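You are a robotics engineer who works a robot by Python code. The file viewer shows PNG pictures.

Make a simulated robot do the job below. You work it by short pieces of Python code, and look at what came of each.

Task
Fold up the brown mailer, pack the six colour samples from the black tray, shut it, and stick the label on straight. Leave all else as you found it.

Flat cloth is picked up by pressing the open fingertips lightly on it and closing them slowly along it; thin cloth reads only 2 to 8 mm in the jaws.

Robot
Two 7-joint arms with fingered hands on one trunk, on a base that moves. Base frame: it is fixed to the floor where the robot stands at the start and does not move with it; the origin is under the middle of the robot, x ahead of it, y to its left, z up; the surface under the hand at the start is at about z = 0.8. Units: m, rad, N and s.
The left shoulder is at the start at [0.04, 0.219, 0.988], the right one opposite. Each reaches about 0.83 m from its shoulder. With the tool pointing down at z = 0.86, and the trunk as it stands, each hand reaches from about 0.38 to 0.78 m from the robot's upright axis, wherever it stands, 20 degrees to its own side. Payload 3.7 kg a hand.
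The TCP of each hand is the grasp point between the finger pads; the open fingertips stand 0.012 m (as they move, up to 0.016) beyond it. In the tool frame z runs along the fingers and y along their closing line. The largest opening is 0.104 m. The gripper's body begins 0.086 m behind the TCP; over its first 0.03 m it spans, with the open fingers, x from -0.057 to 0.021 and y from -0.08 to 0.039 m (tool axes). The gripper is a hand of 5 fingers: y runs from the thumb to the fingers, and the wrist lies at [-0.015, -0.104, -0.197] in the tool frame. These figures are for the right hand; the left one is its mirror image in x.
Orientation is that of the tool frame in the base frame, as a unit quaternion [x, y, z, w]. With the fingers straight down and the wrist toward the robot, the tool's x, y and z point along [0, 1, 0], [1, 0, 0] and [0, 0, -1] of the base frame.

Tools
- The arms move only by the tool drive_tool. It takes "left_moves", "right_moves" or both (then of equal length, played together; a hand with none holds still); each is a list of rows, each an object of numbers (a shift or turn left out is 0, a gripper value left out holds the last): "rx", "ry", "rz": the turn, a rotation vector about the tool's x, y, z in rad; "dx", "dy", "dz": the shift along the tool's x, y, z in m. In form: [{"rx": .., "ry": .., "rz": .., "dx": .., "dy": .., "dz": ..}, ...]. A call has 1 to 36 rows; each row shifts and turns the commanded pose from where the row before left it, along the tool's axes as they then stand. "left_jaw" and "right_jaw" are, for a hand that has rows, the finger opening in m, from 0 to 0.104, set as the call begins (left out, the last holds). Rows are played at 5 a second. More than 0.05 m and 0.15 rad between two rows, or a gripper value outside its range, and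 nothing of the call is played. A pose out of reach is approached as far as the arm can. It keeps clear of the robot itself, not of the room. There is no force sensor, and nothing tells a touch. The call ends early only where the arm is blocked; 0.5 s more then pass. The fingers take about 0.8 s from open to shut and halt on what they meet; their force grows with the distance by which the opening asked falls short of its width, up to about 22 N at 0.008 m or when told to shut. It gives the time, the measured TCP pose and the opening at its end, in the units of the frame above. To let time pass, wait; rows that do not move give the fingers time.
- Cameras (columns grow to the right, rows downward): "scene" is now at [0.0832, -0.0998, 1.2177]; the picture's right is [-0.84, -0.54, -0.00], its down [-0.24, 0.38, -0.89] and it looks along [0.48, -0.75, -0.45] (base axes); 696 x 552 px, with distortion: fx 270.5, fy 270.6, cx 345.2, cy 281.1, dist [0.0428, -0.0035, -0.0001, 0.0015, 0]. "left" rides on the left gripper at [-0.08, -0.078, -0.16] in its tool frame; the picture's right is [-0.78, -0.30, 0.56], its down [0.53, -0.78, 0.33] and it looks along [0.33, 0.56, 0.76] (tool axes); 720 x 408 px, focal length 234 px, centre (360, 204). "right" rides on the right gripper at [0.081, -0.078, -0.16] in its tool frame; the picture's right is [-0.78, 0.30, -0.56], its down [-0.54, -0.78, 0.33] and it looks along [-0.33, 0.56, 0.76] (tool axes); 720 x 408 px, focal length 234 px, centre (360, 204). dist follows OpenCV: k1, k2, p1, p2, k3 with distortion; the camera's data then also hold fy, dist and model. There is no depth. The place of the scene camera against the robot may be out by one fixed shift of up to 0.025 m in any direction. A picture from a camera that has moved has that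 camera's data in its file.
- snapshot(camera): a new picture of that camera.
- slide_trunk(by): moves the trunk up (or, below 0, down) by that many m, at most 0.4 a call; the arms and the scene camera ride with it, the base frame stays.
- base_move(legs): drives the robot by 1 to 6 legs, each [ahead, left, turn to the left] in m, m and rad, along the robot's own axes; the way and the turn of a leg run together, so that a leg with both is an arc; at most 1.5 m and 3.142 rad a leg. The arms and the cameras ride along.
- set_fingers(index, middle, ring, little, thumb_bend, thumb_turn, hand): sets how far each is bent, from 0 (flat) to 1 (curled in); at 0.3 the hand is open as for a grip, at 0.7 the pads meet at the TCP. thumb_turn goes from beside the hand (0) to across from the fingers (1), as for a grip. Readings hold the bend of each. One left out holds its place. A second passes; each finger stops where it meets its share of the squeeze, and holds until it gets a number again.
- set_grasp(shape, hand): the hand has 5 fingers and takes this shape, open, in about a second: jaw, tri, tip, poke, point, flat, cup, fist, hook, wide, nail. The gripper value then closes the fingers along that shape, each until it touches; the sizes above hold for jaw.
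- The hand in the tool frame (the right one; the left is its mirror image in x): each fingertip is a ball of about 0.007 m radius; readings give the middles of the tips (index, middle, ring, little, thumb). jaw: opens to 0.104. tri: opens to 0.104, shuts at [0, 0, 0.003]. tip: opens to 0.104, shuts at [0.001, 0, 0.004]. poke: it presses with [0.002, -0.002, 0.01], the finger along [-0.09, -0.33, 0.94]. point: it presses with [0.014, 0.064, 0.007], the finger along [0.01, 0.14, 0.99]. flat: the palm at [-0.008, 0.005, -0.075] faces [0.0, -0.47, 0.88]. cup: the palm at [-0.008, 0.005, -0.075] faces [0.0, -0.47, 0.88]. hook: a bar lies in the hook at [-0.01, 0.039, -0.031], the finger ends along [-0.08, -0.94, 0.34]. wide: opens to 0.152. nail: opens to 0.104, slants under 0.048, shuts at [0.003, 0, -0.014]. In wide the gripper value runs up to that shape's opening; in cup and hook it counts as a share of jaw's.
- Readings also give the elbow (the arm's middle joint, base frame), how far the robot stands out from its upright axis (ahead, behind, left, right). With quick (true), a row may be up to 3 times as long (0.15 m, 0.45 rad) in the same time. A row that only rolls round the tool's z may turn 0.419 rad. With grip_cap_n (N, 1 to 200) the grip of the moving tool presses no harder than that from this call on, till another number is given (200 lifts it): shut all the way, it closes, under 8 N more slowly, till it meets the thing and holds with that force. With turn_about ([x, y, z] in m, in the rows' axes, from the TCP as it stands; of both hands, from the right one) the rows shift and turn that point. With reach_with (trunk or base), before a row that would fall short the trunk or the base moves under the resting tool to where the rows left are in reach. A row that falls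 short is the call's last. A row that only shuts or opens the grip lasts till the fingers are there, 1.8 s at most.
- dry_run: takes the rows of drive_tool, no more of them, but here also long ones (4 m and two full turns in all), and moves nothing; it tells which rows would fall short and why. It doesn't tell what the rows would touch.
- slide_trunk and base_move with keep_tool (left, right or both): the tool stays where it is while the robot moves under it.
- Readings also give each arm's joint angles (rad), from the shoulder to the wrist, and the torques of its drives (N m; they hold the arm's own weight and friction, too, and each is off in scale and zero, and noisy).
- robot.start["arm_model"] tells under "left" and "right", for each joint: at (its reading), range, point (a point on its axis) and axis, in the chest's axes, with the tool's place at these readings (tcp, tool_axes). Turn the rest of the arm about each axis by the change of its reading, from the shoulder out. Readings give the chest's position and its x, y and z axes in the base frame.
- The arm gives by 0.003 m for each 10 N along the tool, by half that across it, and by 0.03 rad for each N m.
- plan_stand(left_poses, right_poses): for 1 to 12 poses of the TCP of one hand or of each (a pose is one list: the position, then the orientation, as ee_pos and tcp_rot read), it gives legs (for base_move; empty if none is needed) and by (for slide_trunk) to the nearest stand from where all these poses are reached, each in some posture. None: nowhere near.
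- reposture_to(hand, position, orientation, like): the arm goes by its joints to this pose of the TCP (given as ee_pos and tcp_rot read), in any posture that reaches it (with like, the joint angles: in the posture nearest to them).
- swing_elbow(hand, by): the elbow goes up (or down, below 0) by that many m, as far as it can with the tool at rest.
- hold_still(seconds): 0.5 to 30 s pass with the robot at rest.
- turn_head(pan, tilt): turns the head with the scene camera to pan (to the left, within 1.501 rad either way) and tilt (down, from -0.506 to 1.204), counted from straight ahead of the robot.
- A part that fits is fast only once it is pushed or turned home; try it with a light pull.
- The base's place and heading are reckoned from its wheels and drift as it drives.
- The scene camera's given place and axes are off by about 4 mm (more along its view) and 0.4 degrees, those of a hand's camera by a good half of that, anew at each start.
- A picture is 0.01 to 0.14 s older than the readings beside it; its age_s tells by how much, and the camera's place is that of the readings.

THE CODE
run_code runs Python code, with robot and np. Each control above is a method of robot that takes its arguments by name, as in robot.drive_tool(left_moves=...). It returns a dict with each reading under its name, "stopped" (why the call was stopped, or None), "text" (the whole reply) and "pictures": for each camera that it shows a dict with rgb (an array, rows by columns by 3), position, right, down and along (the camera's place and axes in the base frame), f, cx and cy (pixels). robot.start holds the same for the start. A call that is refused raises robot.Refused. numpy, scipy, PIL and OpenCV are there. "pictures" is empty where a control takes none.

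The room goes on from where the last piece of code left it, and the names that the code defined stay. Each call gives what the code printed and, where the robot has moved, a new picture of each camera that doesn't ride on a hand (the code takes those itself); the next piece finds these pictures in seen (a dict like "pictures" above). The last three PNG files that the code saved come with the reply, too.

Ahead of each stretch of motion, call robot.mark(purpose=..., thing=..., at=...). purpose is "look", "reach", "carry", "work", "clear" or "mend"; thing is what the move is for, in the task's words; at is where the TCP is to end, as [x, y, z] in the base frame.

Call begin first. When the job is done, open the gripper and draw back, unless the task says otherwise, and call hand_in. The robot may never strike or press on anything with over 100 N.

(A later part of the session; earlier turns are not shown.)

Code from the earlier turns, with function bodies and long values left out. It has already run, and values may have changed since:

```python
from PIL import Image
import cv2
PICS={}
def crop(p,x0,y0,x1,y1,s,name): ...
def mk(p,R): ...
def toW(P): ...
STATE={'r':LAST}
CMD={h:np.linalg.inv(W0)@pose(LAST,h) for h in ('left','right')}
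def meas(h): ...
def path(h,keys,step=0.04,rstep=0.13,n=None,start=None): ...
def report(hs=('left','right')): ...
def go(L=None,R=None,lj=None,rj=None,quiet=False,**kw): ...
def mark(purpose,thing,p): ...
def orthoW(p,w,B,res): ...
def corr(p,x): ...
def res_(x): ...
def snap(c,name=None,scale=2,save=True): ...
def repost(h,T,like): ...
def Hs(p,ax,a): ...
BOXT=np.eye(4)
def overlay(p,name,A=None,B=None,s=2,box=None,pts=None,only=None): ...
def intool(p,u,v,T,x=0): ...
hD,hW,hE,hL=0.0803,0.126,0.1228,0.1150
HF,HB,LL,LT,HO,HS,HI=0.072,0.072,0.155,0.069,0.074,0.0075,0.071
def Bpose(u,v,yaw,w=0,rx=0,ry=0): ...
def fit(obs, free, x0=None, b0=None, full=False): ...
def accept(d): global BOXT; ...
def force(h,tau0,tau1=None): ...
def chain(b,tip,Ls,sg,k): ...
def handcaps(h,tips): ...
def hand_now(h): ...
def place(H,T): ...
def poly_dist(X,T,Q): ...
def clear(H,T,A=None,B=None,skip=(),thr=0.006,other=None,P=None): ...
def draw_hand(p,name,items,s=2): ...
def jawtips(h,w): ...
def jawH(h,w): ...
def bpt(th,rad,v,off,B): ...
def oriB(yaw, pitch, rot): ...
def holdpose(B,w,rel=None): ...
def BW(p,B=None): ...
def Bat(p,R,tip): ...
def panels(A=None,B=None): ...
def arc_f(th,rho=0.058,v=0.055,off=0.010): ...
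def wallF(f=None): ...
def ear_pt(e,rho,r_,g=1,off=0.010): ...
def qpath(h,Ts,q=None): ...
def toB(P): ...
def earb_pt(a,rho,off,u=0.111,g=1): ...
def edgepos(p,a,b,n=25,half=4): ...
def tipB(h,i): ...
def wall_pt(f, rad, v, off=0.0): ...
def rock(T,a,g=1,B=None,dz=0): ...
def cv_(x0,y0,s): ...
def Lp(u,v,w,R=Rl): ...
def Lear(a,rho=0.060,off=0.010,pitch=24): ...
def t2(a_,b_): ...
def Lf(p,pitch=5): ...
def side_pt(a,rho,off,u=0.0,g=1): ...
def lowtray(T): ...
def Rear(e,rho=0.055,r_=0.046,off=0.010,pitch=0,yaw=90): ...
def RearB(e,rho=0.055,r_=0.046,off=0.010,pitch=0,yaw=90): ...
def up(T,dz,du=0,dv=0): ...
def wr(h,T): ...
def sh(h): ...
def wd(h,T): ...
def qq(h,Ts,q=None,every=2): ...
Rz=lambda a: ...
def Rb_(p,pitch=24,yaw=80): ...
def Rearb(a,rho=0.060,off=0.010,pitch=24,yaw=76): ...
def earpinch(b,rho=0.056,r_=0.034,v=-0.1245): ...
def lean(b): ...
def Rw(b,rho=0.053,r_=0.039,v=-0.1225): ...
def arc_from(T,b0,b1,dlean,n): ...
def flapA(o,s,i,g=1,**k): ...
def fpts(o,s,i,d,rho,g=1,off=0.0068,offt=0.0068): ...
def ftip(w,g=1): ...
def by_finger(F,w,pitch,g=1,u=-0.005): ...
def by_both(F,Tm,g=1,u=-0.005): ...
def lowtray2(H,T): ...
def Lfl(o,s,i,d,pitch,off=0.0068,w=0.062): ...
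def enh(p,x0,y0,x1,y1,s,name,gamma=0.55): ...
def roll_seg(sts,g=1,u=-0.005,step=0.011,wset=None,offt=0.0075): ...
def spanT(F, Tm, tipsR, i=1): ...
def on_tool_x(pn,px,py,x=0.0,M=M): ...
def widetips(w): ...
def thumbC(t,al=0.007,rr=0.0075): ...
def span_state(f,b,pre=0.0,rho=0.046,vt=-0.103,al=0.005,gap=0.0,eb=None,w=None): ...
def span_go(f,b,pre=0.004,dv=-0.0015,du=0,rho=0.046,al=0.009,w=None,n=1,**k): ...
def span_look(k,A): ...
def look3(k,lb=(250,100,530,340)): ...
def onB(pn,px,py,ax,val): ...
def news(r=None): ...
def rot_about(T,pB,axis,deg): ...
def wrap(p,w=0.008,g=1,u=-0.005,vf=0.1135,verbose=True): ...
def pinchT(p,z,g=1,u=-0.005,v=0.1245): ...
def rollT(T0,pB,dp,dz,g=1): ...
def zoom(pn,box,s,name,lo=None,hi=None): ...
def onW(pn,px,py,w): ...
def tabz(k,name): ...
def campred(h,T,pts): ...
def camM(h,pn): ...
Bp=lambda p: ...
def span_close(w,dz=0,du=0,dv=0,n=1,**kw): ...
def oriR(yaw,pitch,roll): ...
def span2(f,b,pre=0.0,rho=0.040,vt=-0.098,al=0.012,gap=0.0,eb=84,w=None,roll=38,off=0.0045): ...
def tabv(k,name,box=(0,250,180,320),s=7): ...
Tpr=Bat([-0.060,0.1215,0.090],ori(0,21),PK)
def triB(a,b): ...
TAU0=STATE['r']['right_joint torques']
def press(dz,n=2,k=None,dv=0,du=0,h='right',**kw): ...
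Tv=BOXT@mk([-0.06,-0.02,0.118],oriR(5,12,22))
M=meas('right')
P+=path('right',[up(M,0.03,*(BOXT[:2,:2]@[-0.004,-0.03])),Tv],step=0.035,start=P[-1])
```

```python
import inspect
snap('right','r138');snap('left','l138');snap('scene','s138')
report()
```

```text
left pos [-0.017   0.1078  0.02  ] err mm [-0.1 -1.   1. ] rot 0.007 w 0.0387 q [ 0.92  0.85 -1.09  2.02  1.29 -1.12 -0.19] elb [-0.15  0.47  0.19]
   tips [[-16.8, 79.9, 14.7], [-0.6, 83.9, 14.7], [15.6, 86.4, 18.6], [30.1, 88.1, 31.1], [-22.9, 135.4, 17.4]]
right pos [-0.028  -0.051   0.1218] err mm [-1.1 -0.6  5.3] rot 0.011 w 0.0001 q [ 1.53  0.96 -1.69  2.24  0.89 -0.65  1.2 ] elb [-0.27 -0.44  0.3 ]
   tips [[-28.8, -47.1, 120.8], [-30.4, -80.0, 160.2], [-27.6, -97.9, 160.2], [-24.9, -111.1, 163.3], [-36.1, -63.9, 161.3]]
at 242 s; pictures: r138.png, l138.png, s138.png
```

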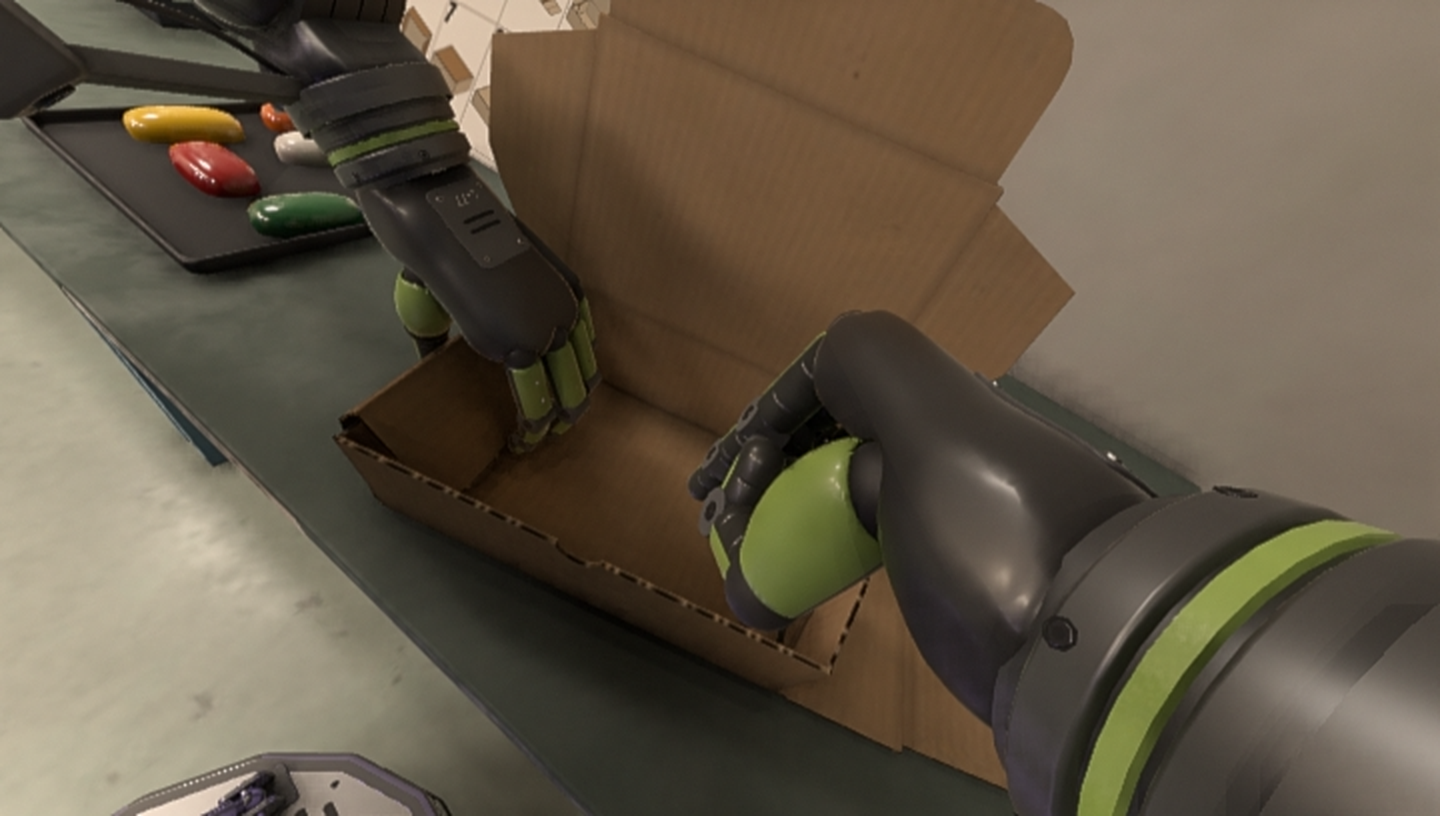

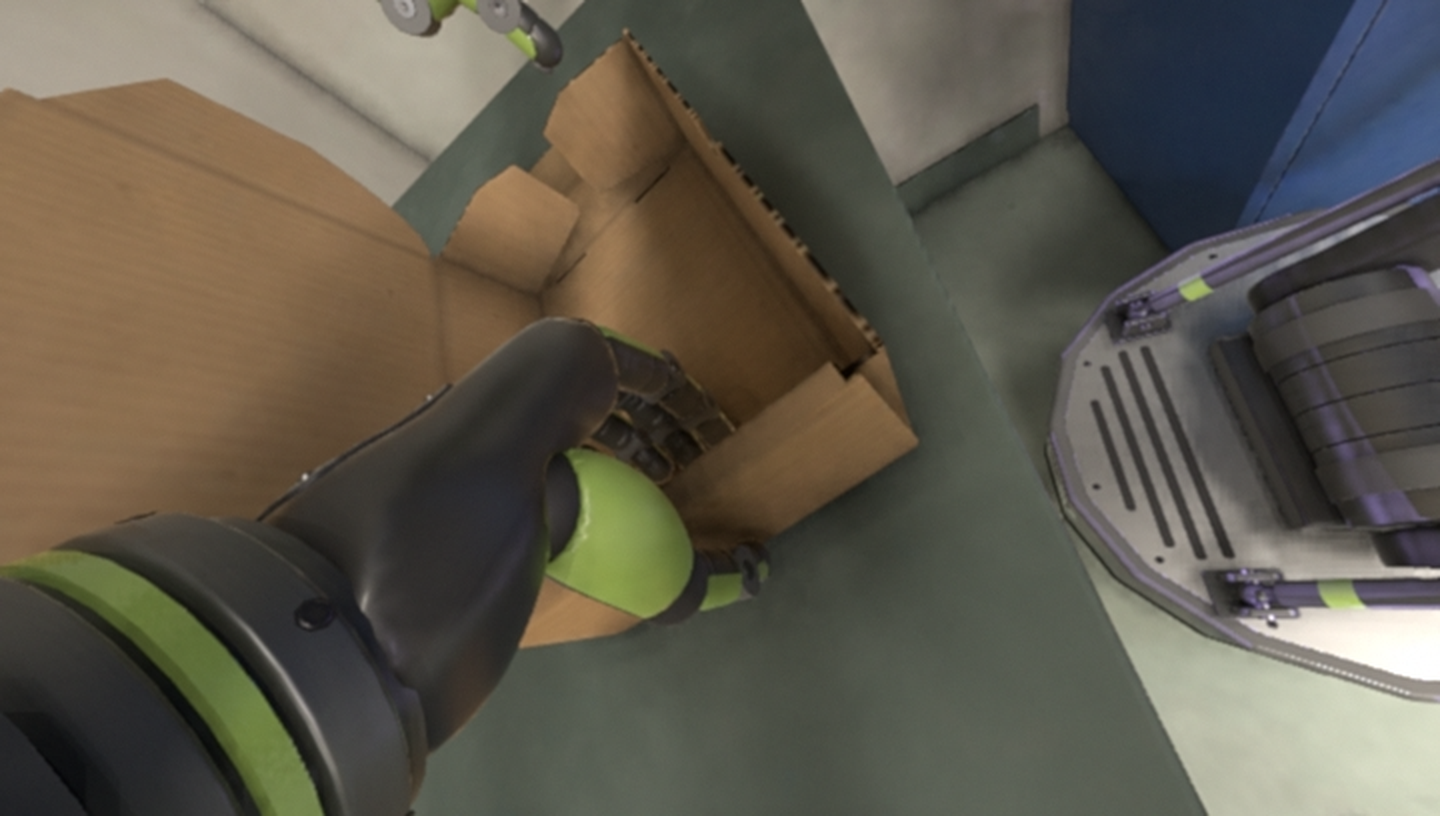

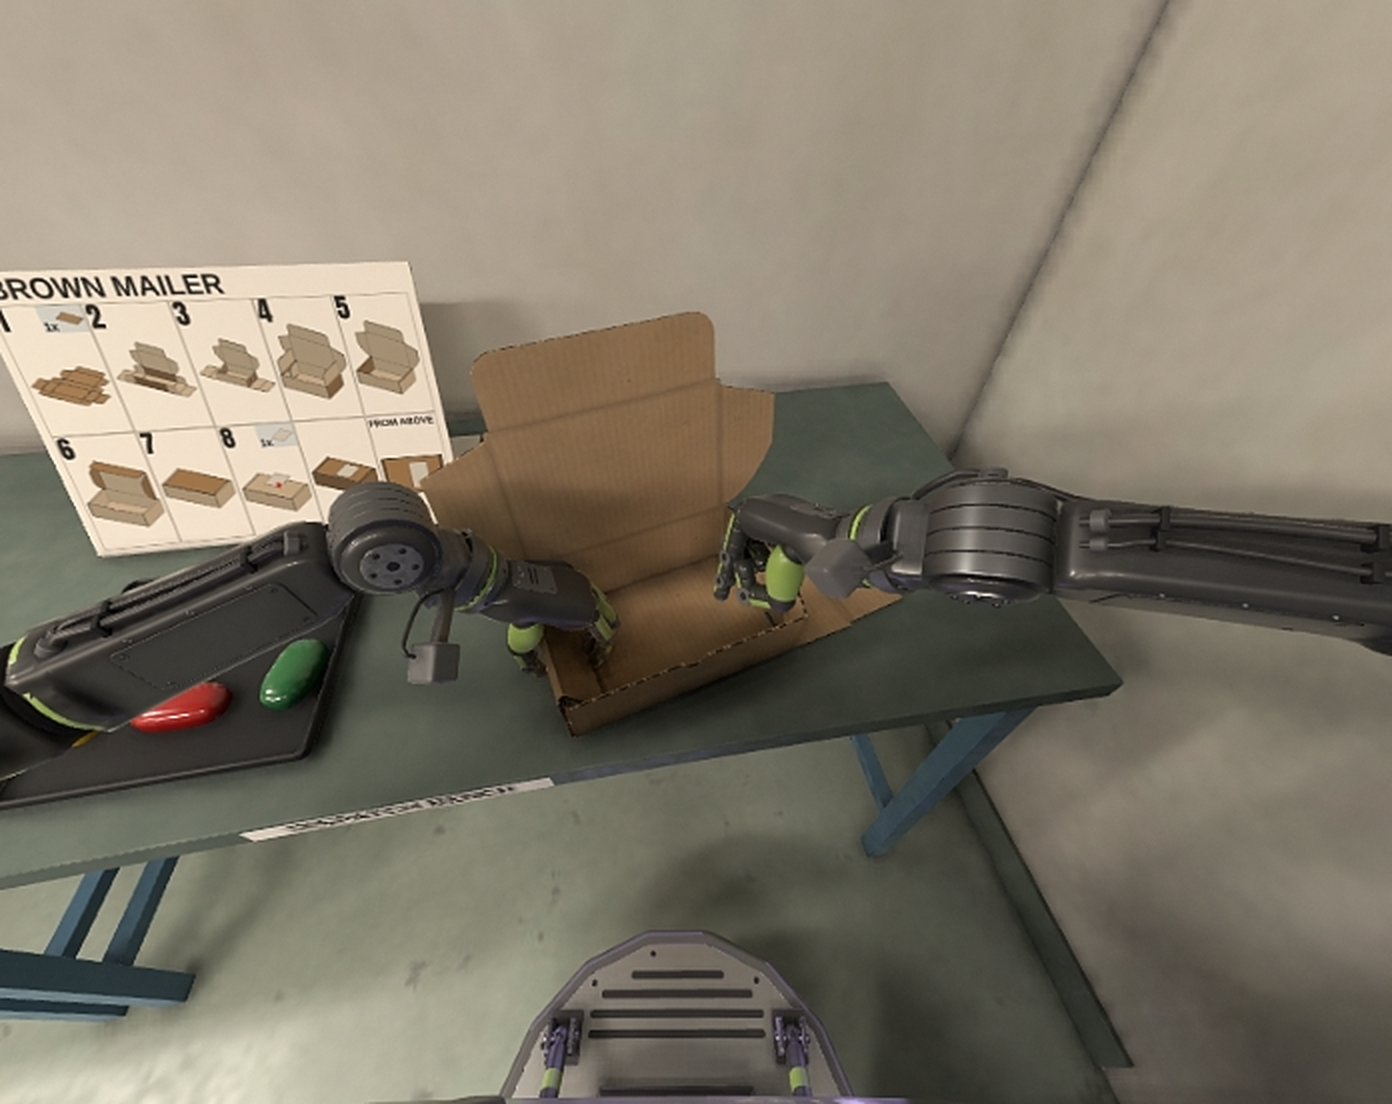

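```python
print(list(PICS)[-60:])
zoom('r138',(155,160,315,270),8,'a')
zoom('l138',(330,140,480,290),7,'b')
zoom('s138',(250,290,330,380),11,'c')
```

```text
['r113', 's113', 'l114', 'r114', 's114', 'l115', 'r115', 's115', 'l116', 'r116', 's116', 'r117', 'r118', 's118', 'l118', 'r119', 'l119', 'r120', 'l120', 'r121', 'l121', 'r122', 'l122', 's123', 'l123', 'r123', 's124', 'l124', 'r124', 'r125', 'l125', 's126', 'l126', 'r126', 'r127', 'l127', 's127', 'r128', 'l128', 'r129', 'l129', 'r130', 'l130', 'r131', 'l131', 'r132', 'l132', 'r133', 'r134', 'l134', 'r135', 'l135', 'r136', 'l136', 'r137', 'l137', 's137', 'r138', 'l138', 's138']
at 242 s; pictures: a.png, b.png, c.png
```

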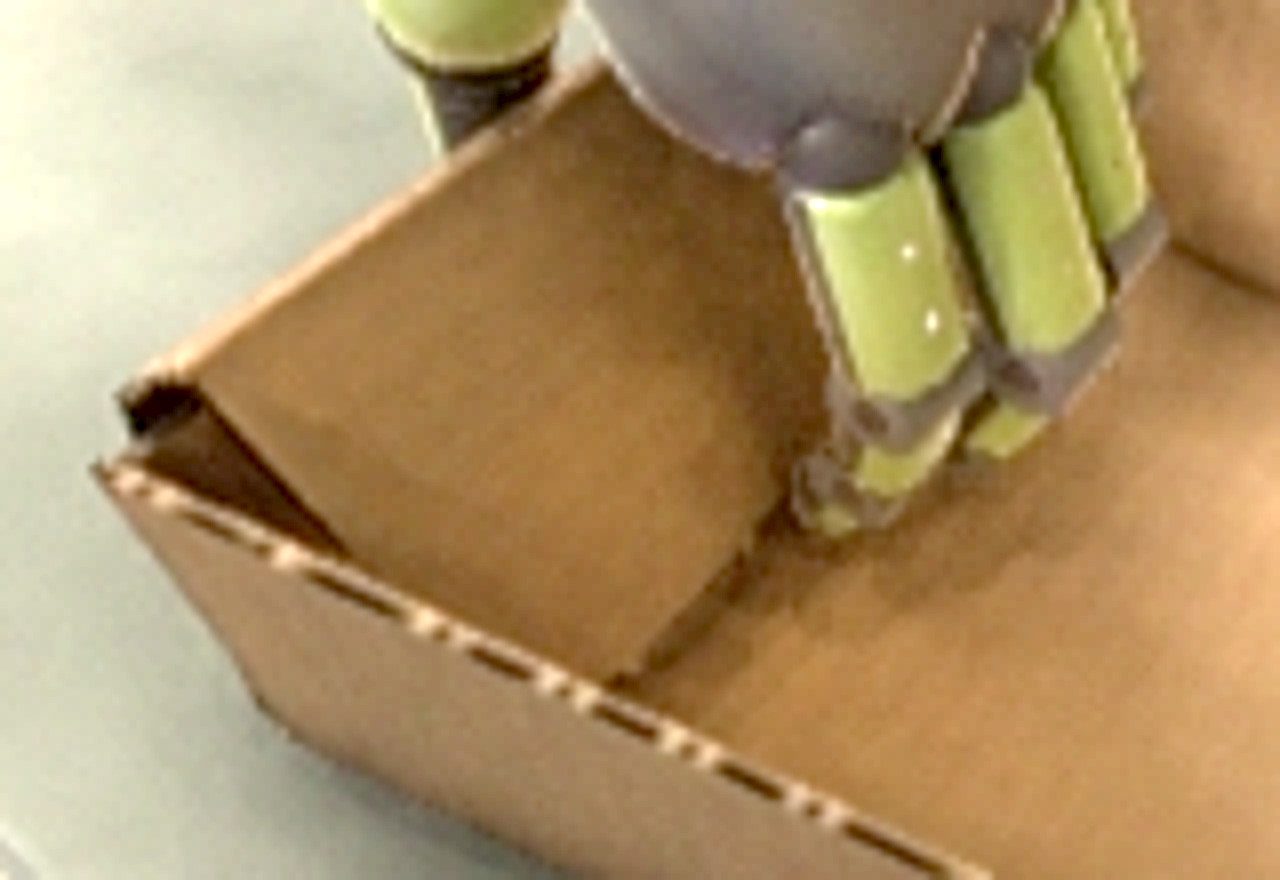

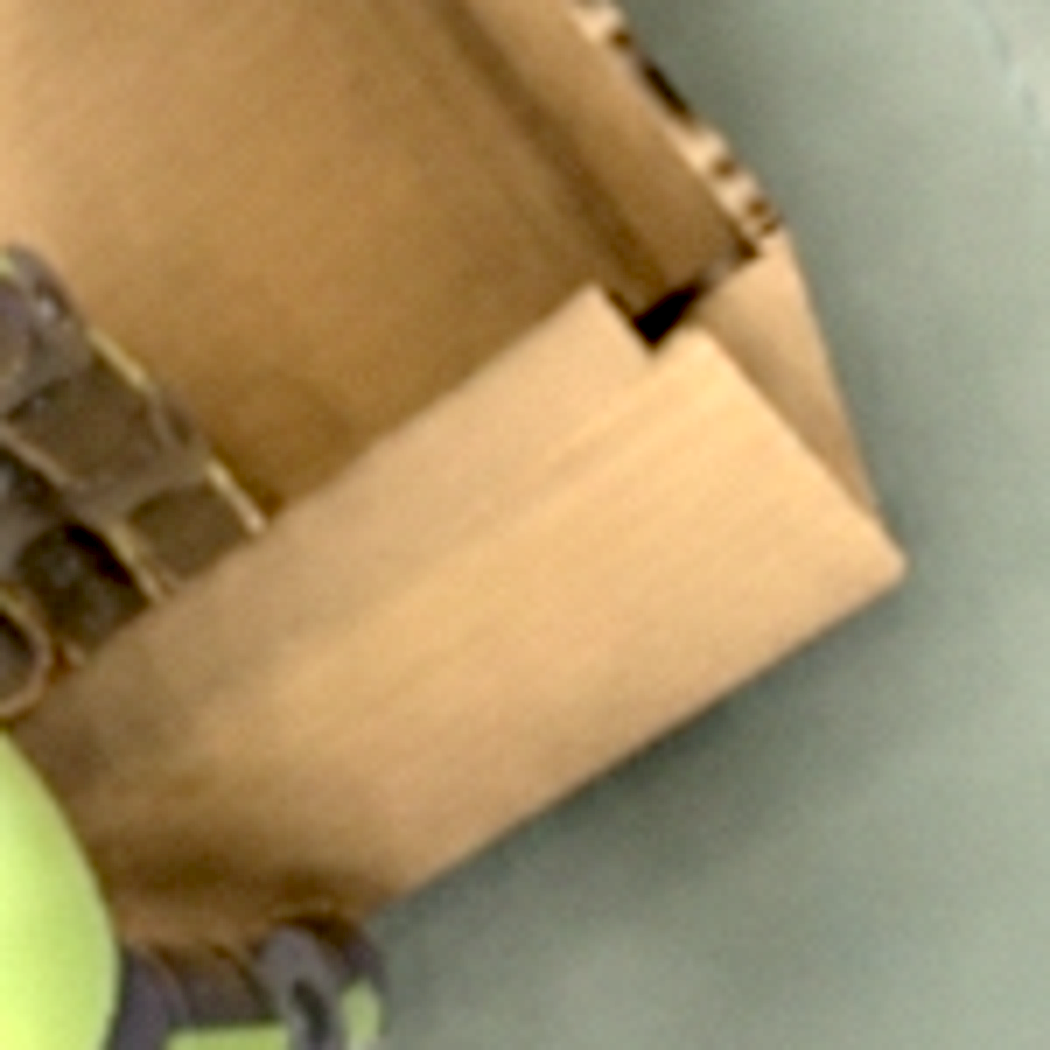

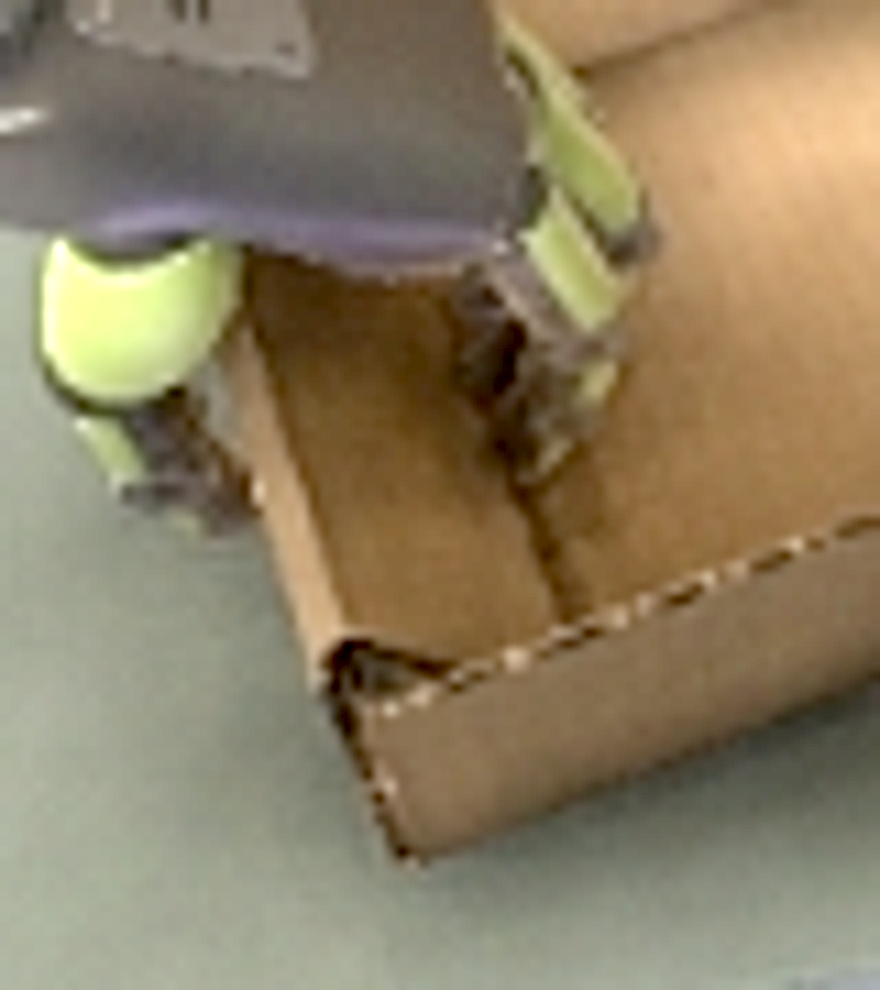

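```python
def sheet(names,box,s,name,cols=3,lo=None,hi=None):
    ims=[]
    for n in names:
        im=np.array(crop(PICS[n],*box,s,'tmpx')).astype(float);l=np.percentile(im,0.5);h=np.percentile(im,99.5)
        im=(np.clip((im-l)/(h-l),0,1)**0.7*255).astype(np.uint8).copy();cv2.putText(im,n,(5,20),cv2.FONT_HERSHEY_SIMPLEX,0.7,(255,0,0),2);ims.append(im)
    while len(ims)%cols:ims.append(ims[0]*0)
    import os;os.remove('tmpx.png')
    Image.fromarray(np.vstack([np.hstack(ims[i:i+cols]) for i in range(0,len(ims),cols)])).save(name+'.png')
sheet(['l130','l131','l132','l134','l135','l136'],(360,130,490,260),4,'a')
sheet(['r132','r133','r134','r135','r136','r137'],(100,60,460,360),1.5,'b')
```

```text
at 242 s; pictures: a.png, b.png
```

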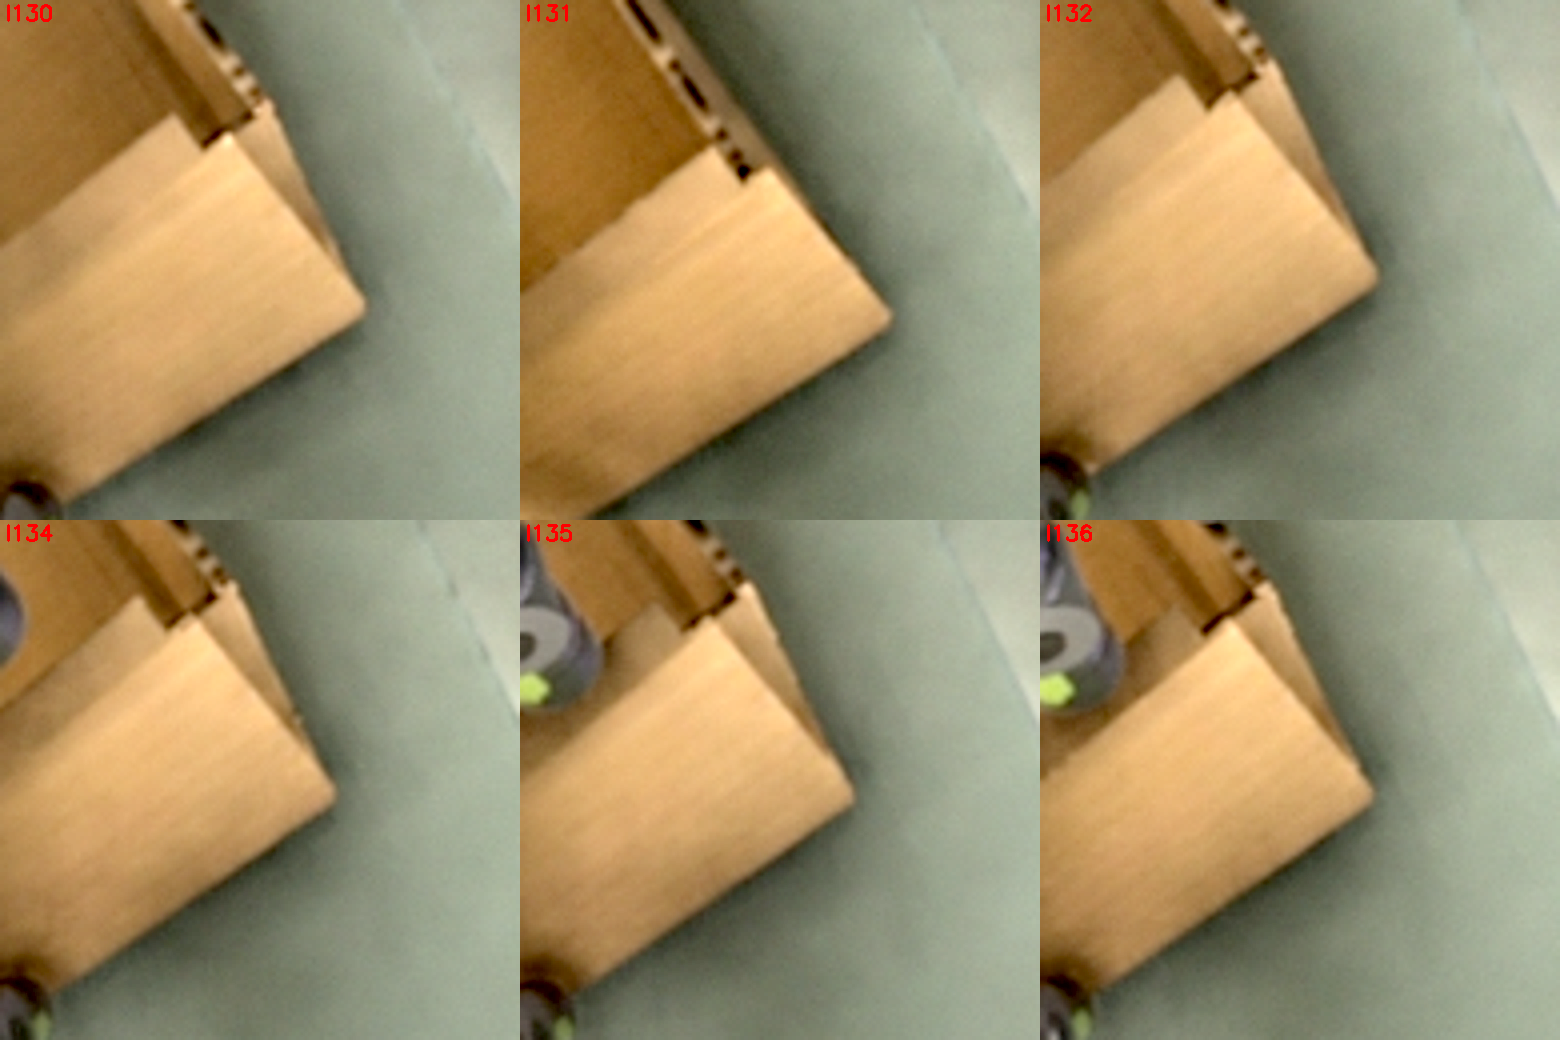

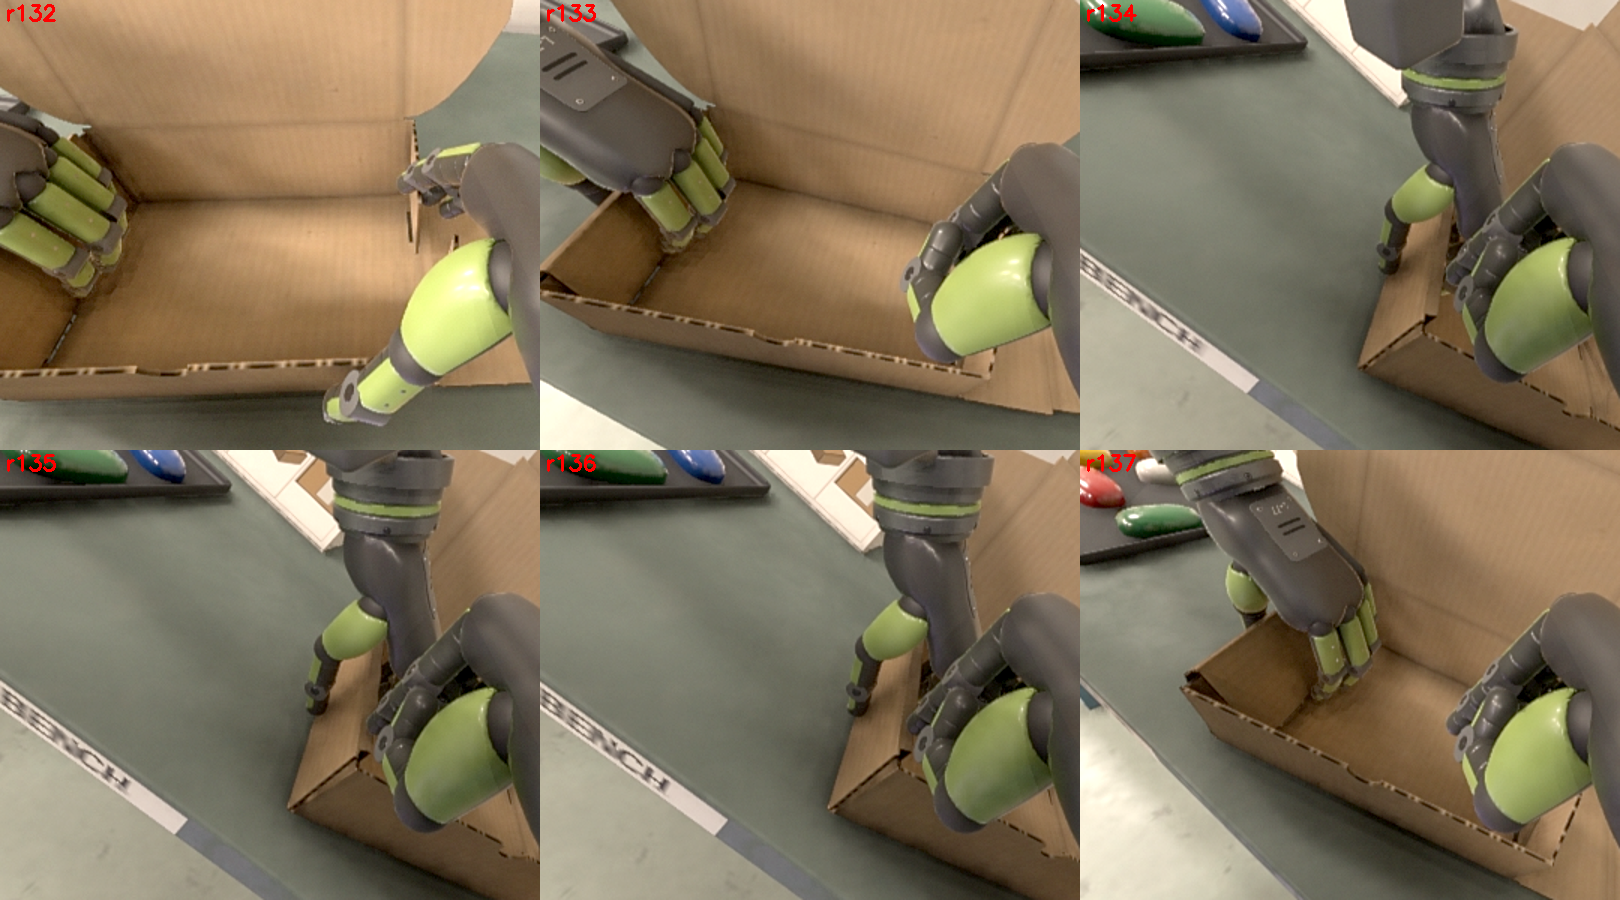

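```python
sheet(['l134','l135','l136'],(380,130,430,180),10,'a')
sheet(['r134'],(280,240,370,320),6,'b',cols=1)
sheet(['r135','r136'],(290,230,380,310),8,'c',cols=2)
for n in ['r132','r133','r134','r135','r136','l134','l135','l136']:
    print(n,np.round((np.linalg.inv(BOXT)@np.r_[toW(PICS[n]['position']),1])[:3],4))
```

```text
r132 [-0.1378 -0.1021  0.2327]
r133 [-0.1434 -0.0505  0.2835]
r134 [-0.1939  0.201   0.2205]
r135 [-0.1972  0.2     0.206 ]
r136 [-0.1969  0.1997  0.2037]
l134 [-0.0843  0.2053  0.1837]
l135 [-0.0848  0.2053  0.1834]
l136 [-0.0855  0.2052  0.1819]
at 242 s; pictures: a.png, b.png, c.png
```

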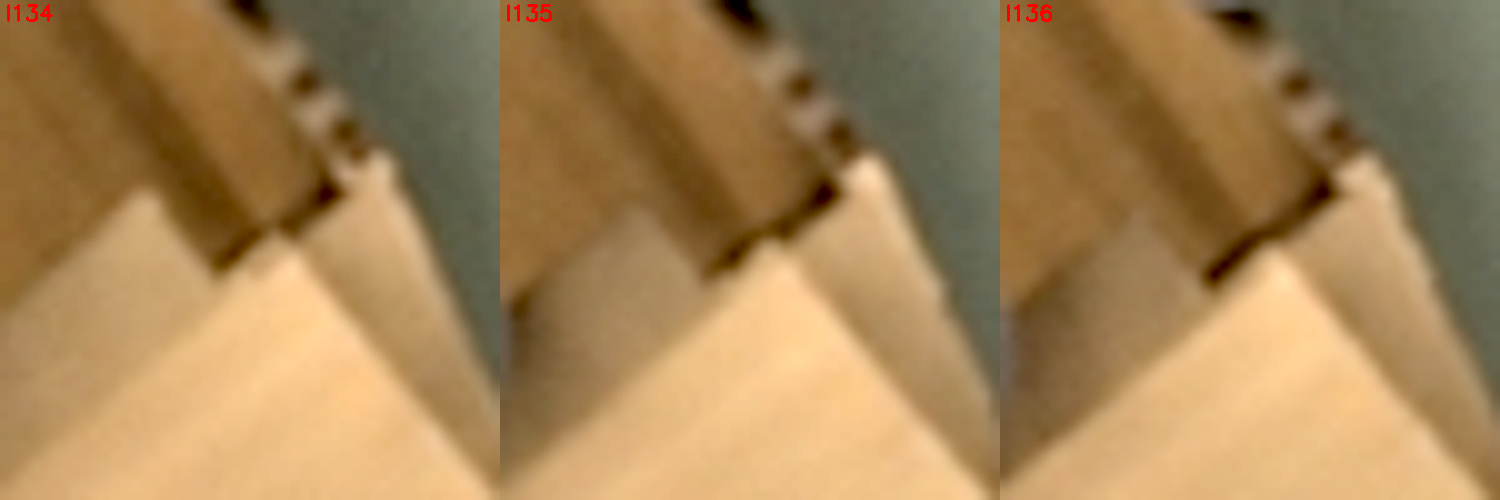

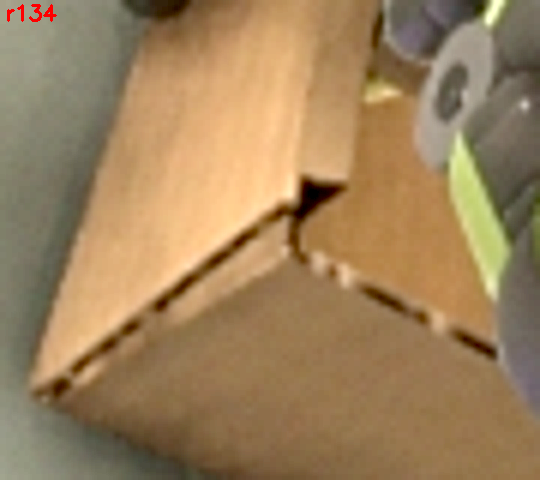

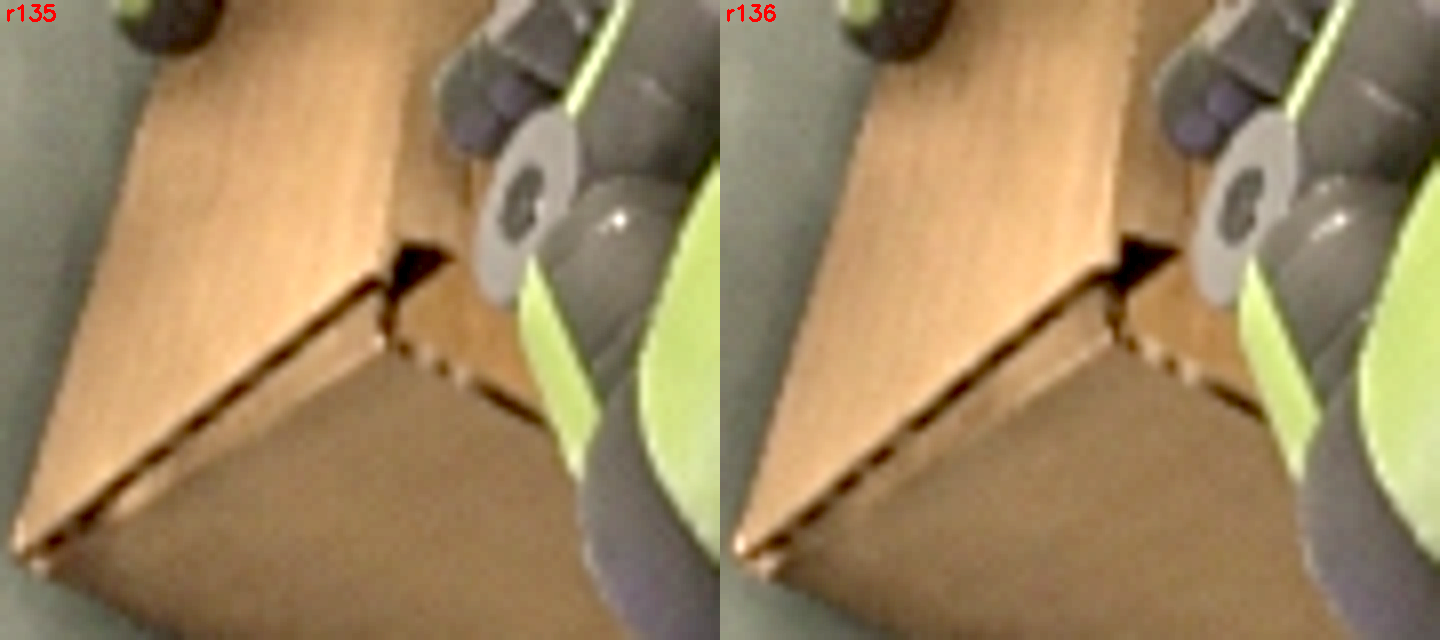

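```python
def q(n,x0,y0,s,x,y,ax,val): return np.round(onB(n,(x0+x/s)*2,(y0+y/s)*2,ax,val)*1e3,1)
print('r134 strip',q('r134',280,240,6,302,179,0,-0.077),q('r134',280,240,6,349,183,0,-0.077),'outer top/bot',q('r134',280,240,6,292,199,0,-0.0803),q('r134',280,240,6,30,388,0,-0.0803))
print('r135 strip',q('r135',290,230,8,398,240,0,-0.077),q('r135',290,230,8,455,246,0,-0.077),'outer top/bot',q('r135',290,230,8,382,263,0,-0.0803),q('r135',290,230,8,12,542,0,-0.0803))
print('r136 strip',q('r136',290,230,8,400,234,0,-0.077),q('r136',290,230,8,460,242,0,-0.077),'outer top/bot',q('r136',290,230,8,388,259,0,-0.0803),q('r136',290,230,8,12,540,0,-0.0803))
zoom('r134',(320,258,350,288),16,'a');zoom('r135',(328,246,358,276),16,'b');zoom('r136',(328,246,358,276),16,'c')
Image.fromarray(np.hstack([np.array(Image.open(x+'.png')) for x in 'abc'])).save('d.png')
zoom('r132',(110,230,180,320),10,'e');zoom('r133',(140,215,200,275),14,'f')
```

```text
r134 strip [-77.  125.8  76.1] [-77.  120.7  79.9] outer top/bot [-80.3 126.5  75.6] [-80.3 129.    4.4]
r135 strip [-77.  126.5  76.6] [-77.  121.8  79.7] outer top/bot [-80.3 127.7  76.2] [-80.3 130.3   5.5]
r136 strip [-77.  127.3  77.1] [-77.  122.2  80.1] outer top/bot [-80.3 128.   76.8] [-80.3 131.3   7.1]
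at 242 s; pictures: d.png, e.png, f.png
```

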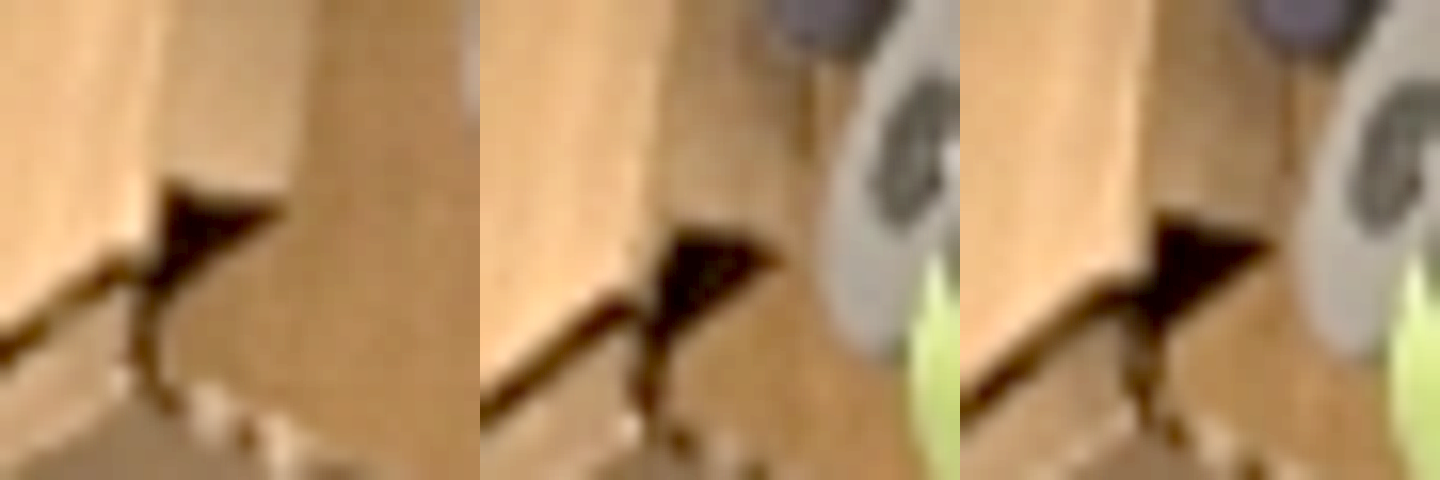

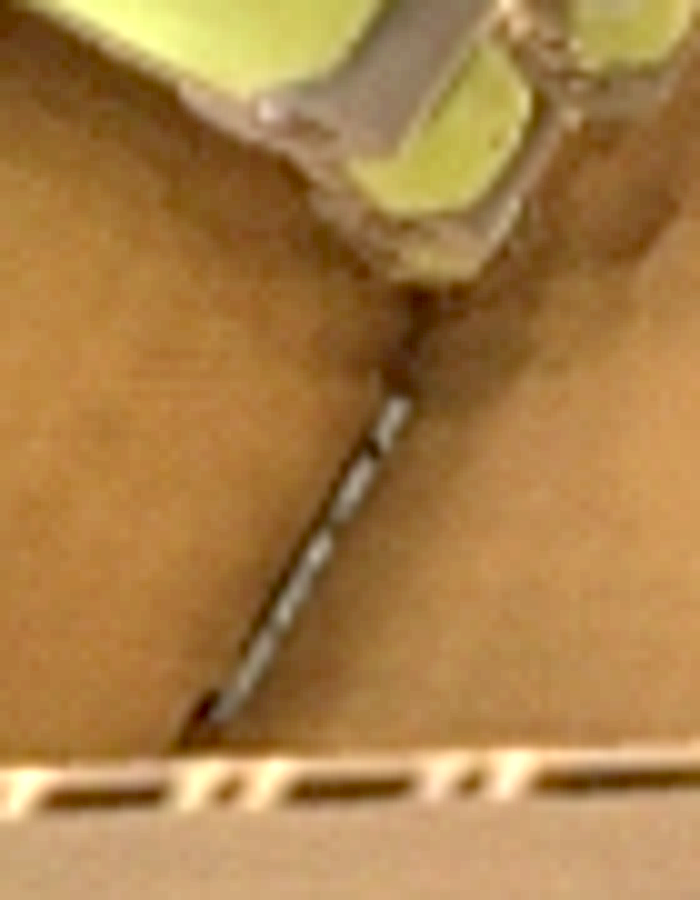

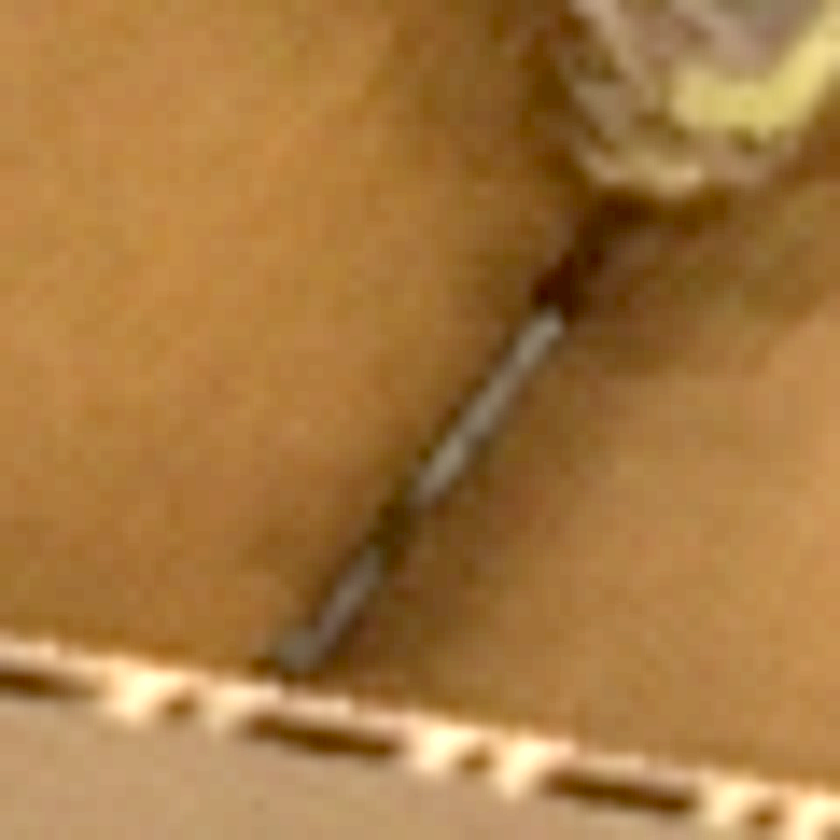

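```python
obs=[('r138','f',(-hD-HF,hE,0),335,436),('r138','base',(-hD,hW,0),382,503),('r138','f',(-hD-HF,-hE,0),830,672),('r138','oR',(-hD,-hW-HO),902,750)]
d=fit(obs,['u','v','yaw','f'])
obs2=[('l138','base',(-hD,hW+0.0015,0),918,441),('l138','f',(-hD-HF,-hE),627,31),('l138','base',(hD-0.0015,-hE+0.0015,0.003),541,295),('l138','f',(-hD-HF,hE,0),882,346)]
d2=fit(obs2,['u','v','yaw','f'])
d3=fit(obs+obs2,['u','v','yaw','f'])
accept(d3)
print([np.round(tipB('left',i)*1e3,1) for i in range(5)])
overlay(PICS['r138'],'a',A=dict(sL=60,iL=105));overlay(PICS['l138'],'b',A=dict(sL=60,iL=105))
```

```text
{'u': 0.0235, 'v': 0.0074, 'yaw': 15.8731, 'f': 84.6628} res [ 0.1  0.3  0.2  0.1 -0.1 -0.1 -0.4  0.1]
{'u': 0.0201, 'v': 0.0041, 'yaw': 15.2737, 'f': 85.5037} res [ 1.5  2.3 -0.9 -1.9 -0.4  0.9 -1.3 -1.4]
{'u': 0.022, 'v': 0.0061, 'yaw': 15.8988, 'f': 84.9466} res [-0.5  1.9 -0.5  1.7  0.7  2.   0.3  2.3  0.8  3.6 -2.7  0.6 -1.7  3.4
 -1.3 -0.3]
[array([-17.1,  81.6,  16.2]), array([-0.4, 81.1, 16.2]), array([15.8, 79.1, 20.1]), array([30.3, 76.6, 32.6]), array([ -7.8, 136.7,  18.9])]
at 242 s; pictures: a.png, b.png
```

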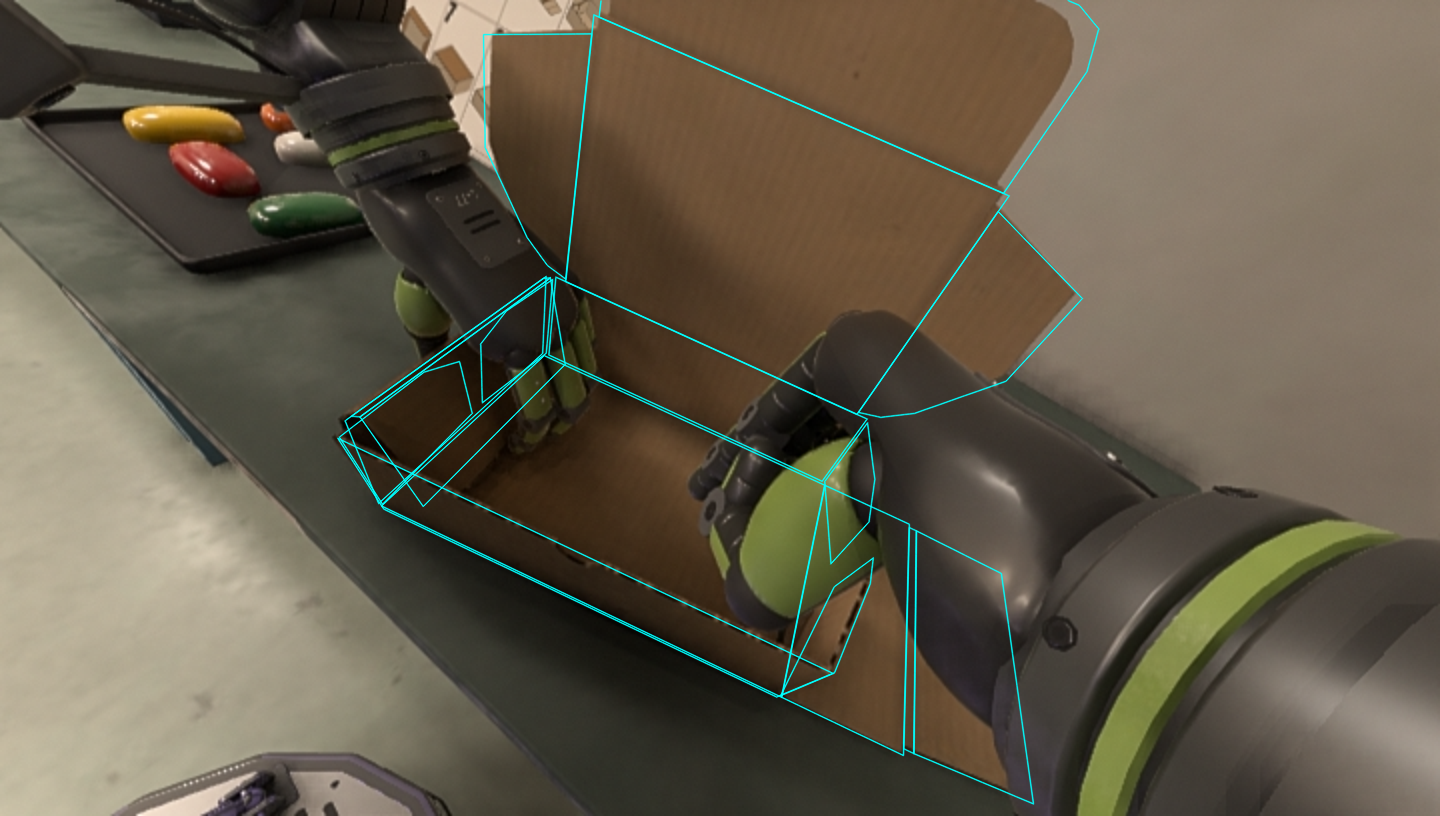

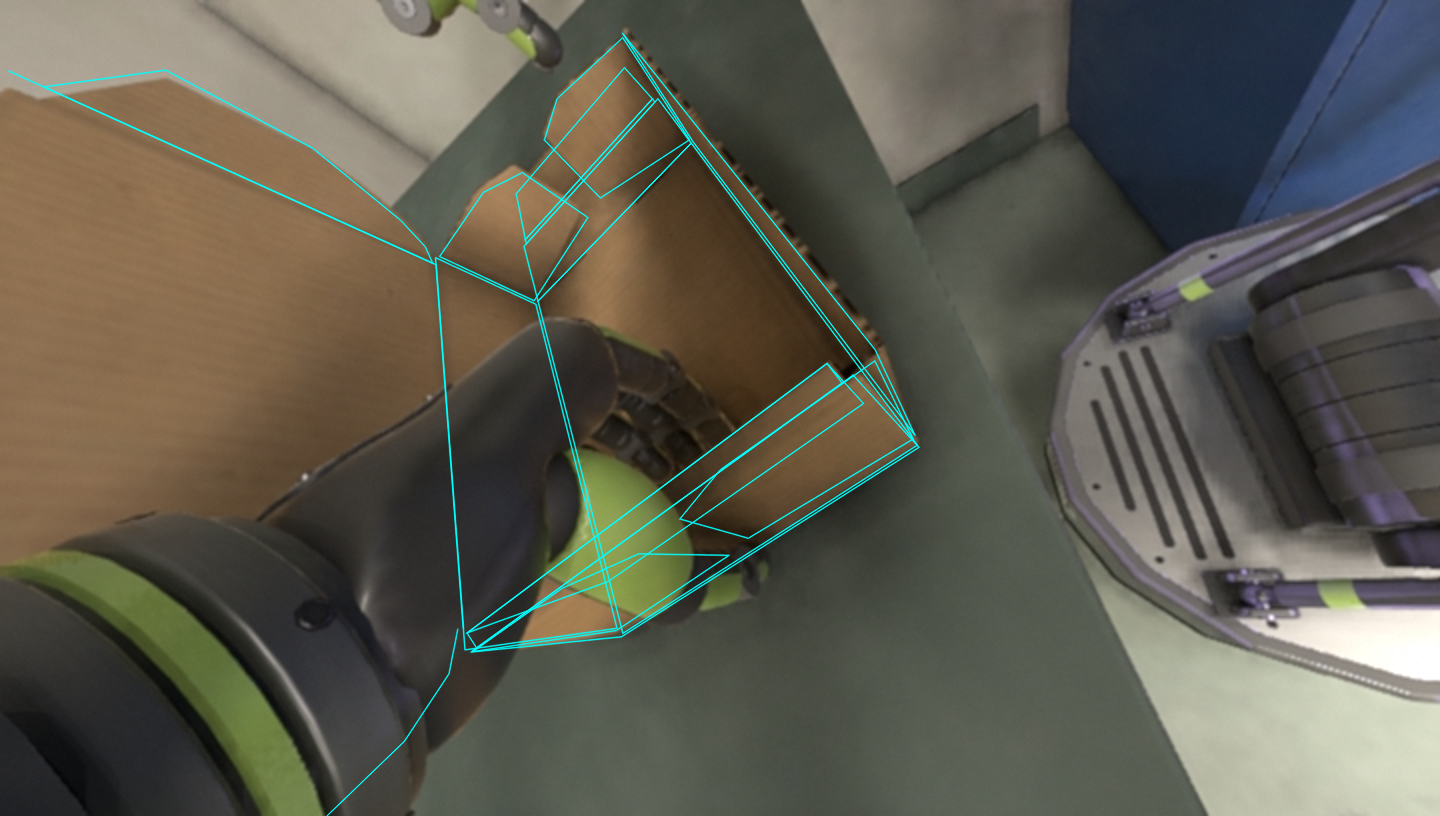

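```python
print(np.round((np.linalg.inv(BOXT)@CMD['left'])[:3,3],4))
dv=BOXT[:3,:3]@[0,0.012,0]
T=up(CMD['left'],0,dv[0],dv[1])
mark('work','left inner wall of the mailer',T[:3,3])
go(L=path('left',[T],n=3)+[T,T],lj=0.0,grip_cap_n=4);news()
snap('right','r139',save=False);snap('left','l139',save=False)
print([np.round(tipB('left',i)*1e3,1) for i in range(5)])
zoom('r139',(155,160,315,270),8,'a');zoom('l139',(330,140,480,290),6,'b')
overlay(PICS['r139'],'c',A=dict(sL=60,iL=120))
```

```text
[-0.0093  0.1095  0.0205]
left pos [-0.0192  0.119   0.0198] err mm [ 1.  -1.3  0.8] rot 0.007 w 0.0322 q [ 0.91  0.88 -1.08  2.03  1.3  -1.11 -0.21] elb [-0.16  0.47  0.19]
   tips [[-20.4, 94.7, 14.7], [-3.7, 99.0, 15.0], [12.8, 104.7, 18.8], [26.2, 106.7, 30.3], [-23.7, 141.4, 17.2]]
[array([-16.5,  96.8,  16.2]), array([ 0.7, 96.4, 16.5]), array([18.1, 97.3, 20.3]), array([31.7, 95.6, 31.8]), array([ -6.9, 142.6,  18.7])]
at 244 s; pictures: scene, a.png, b.png, c.png
```

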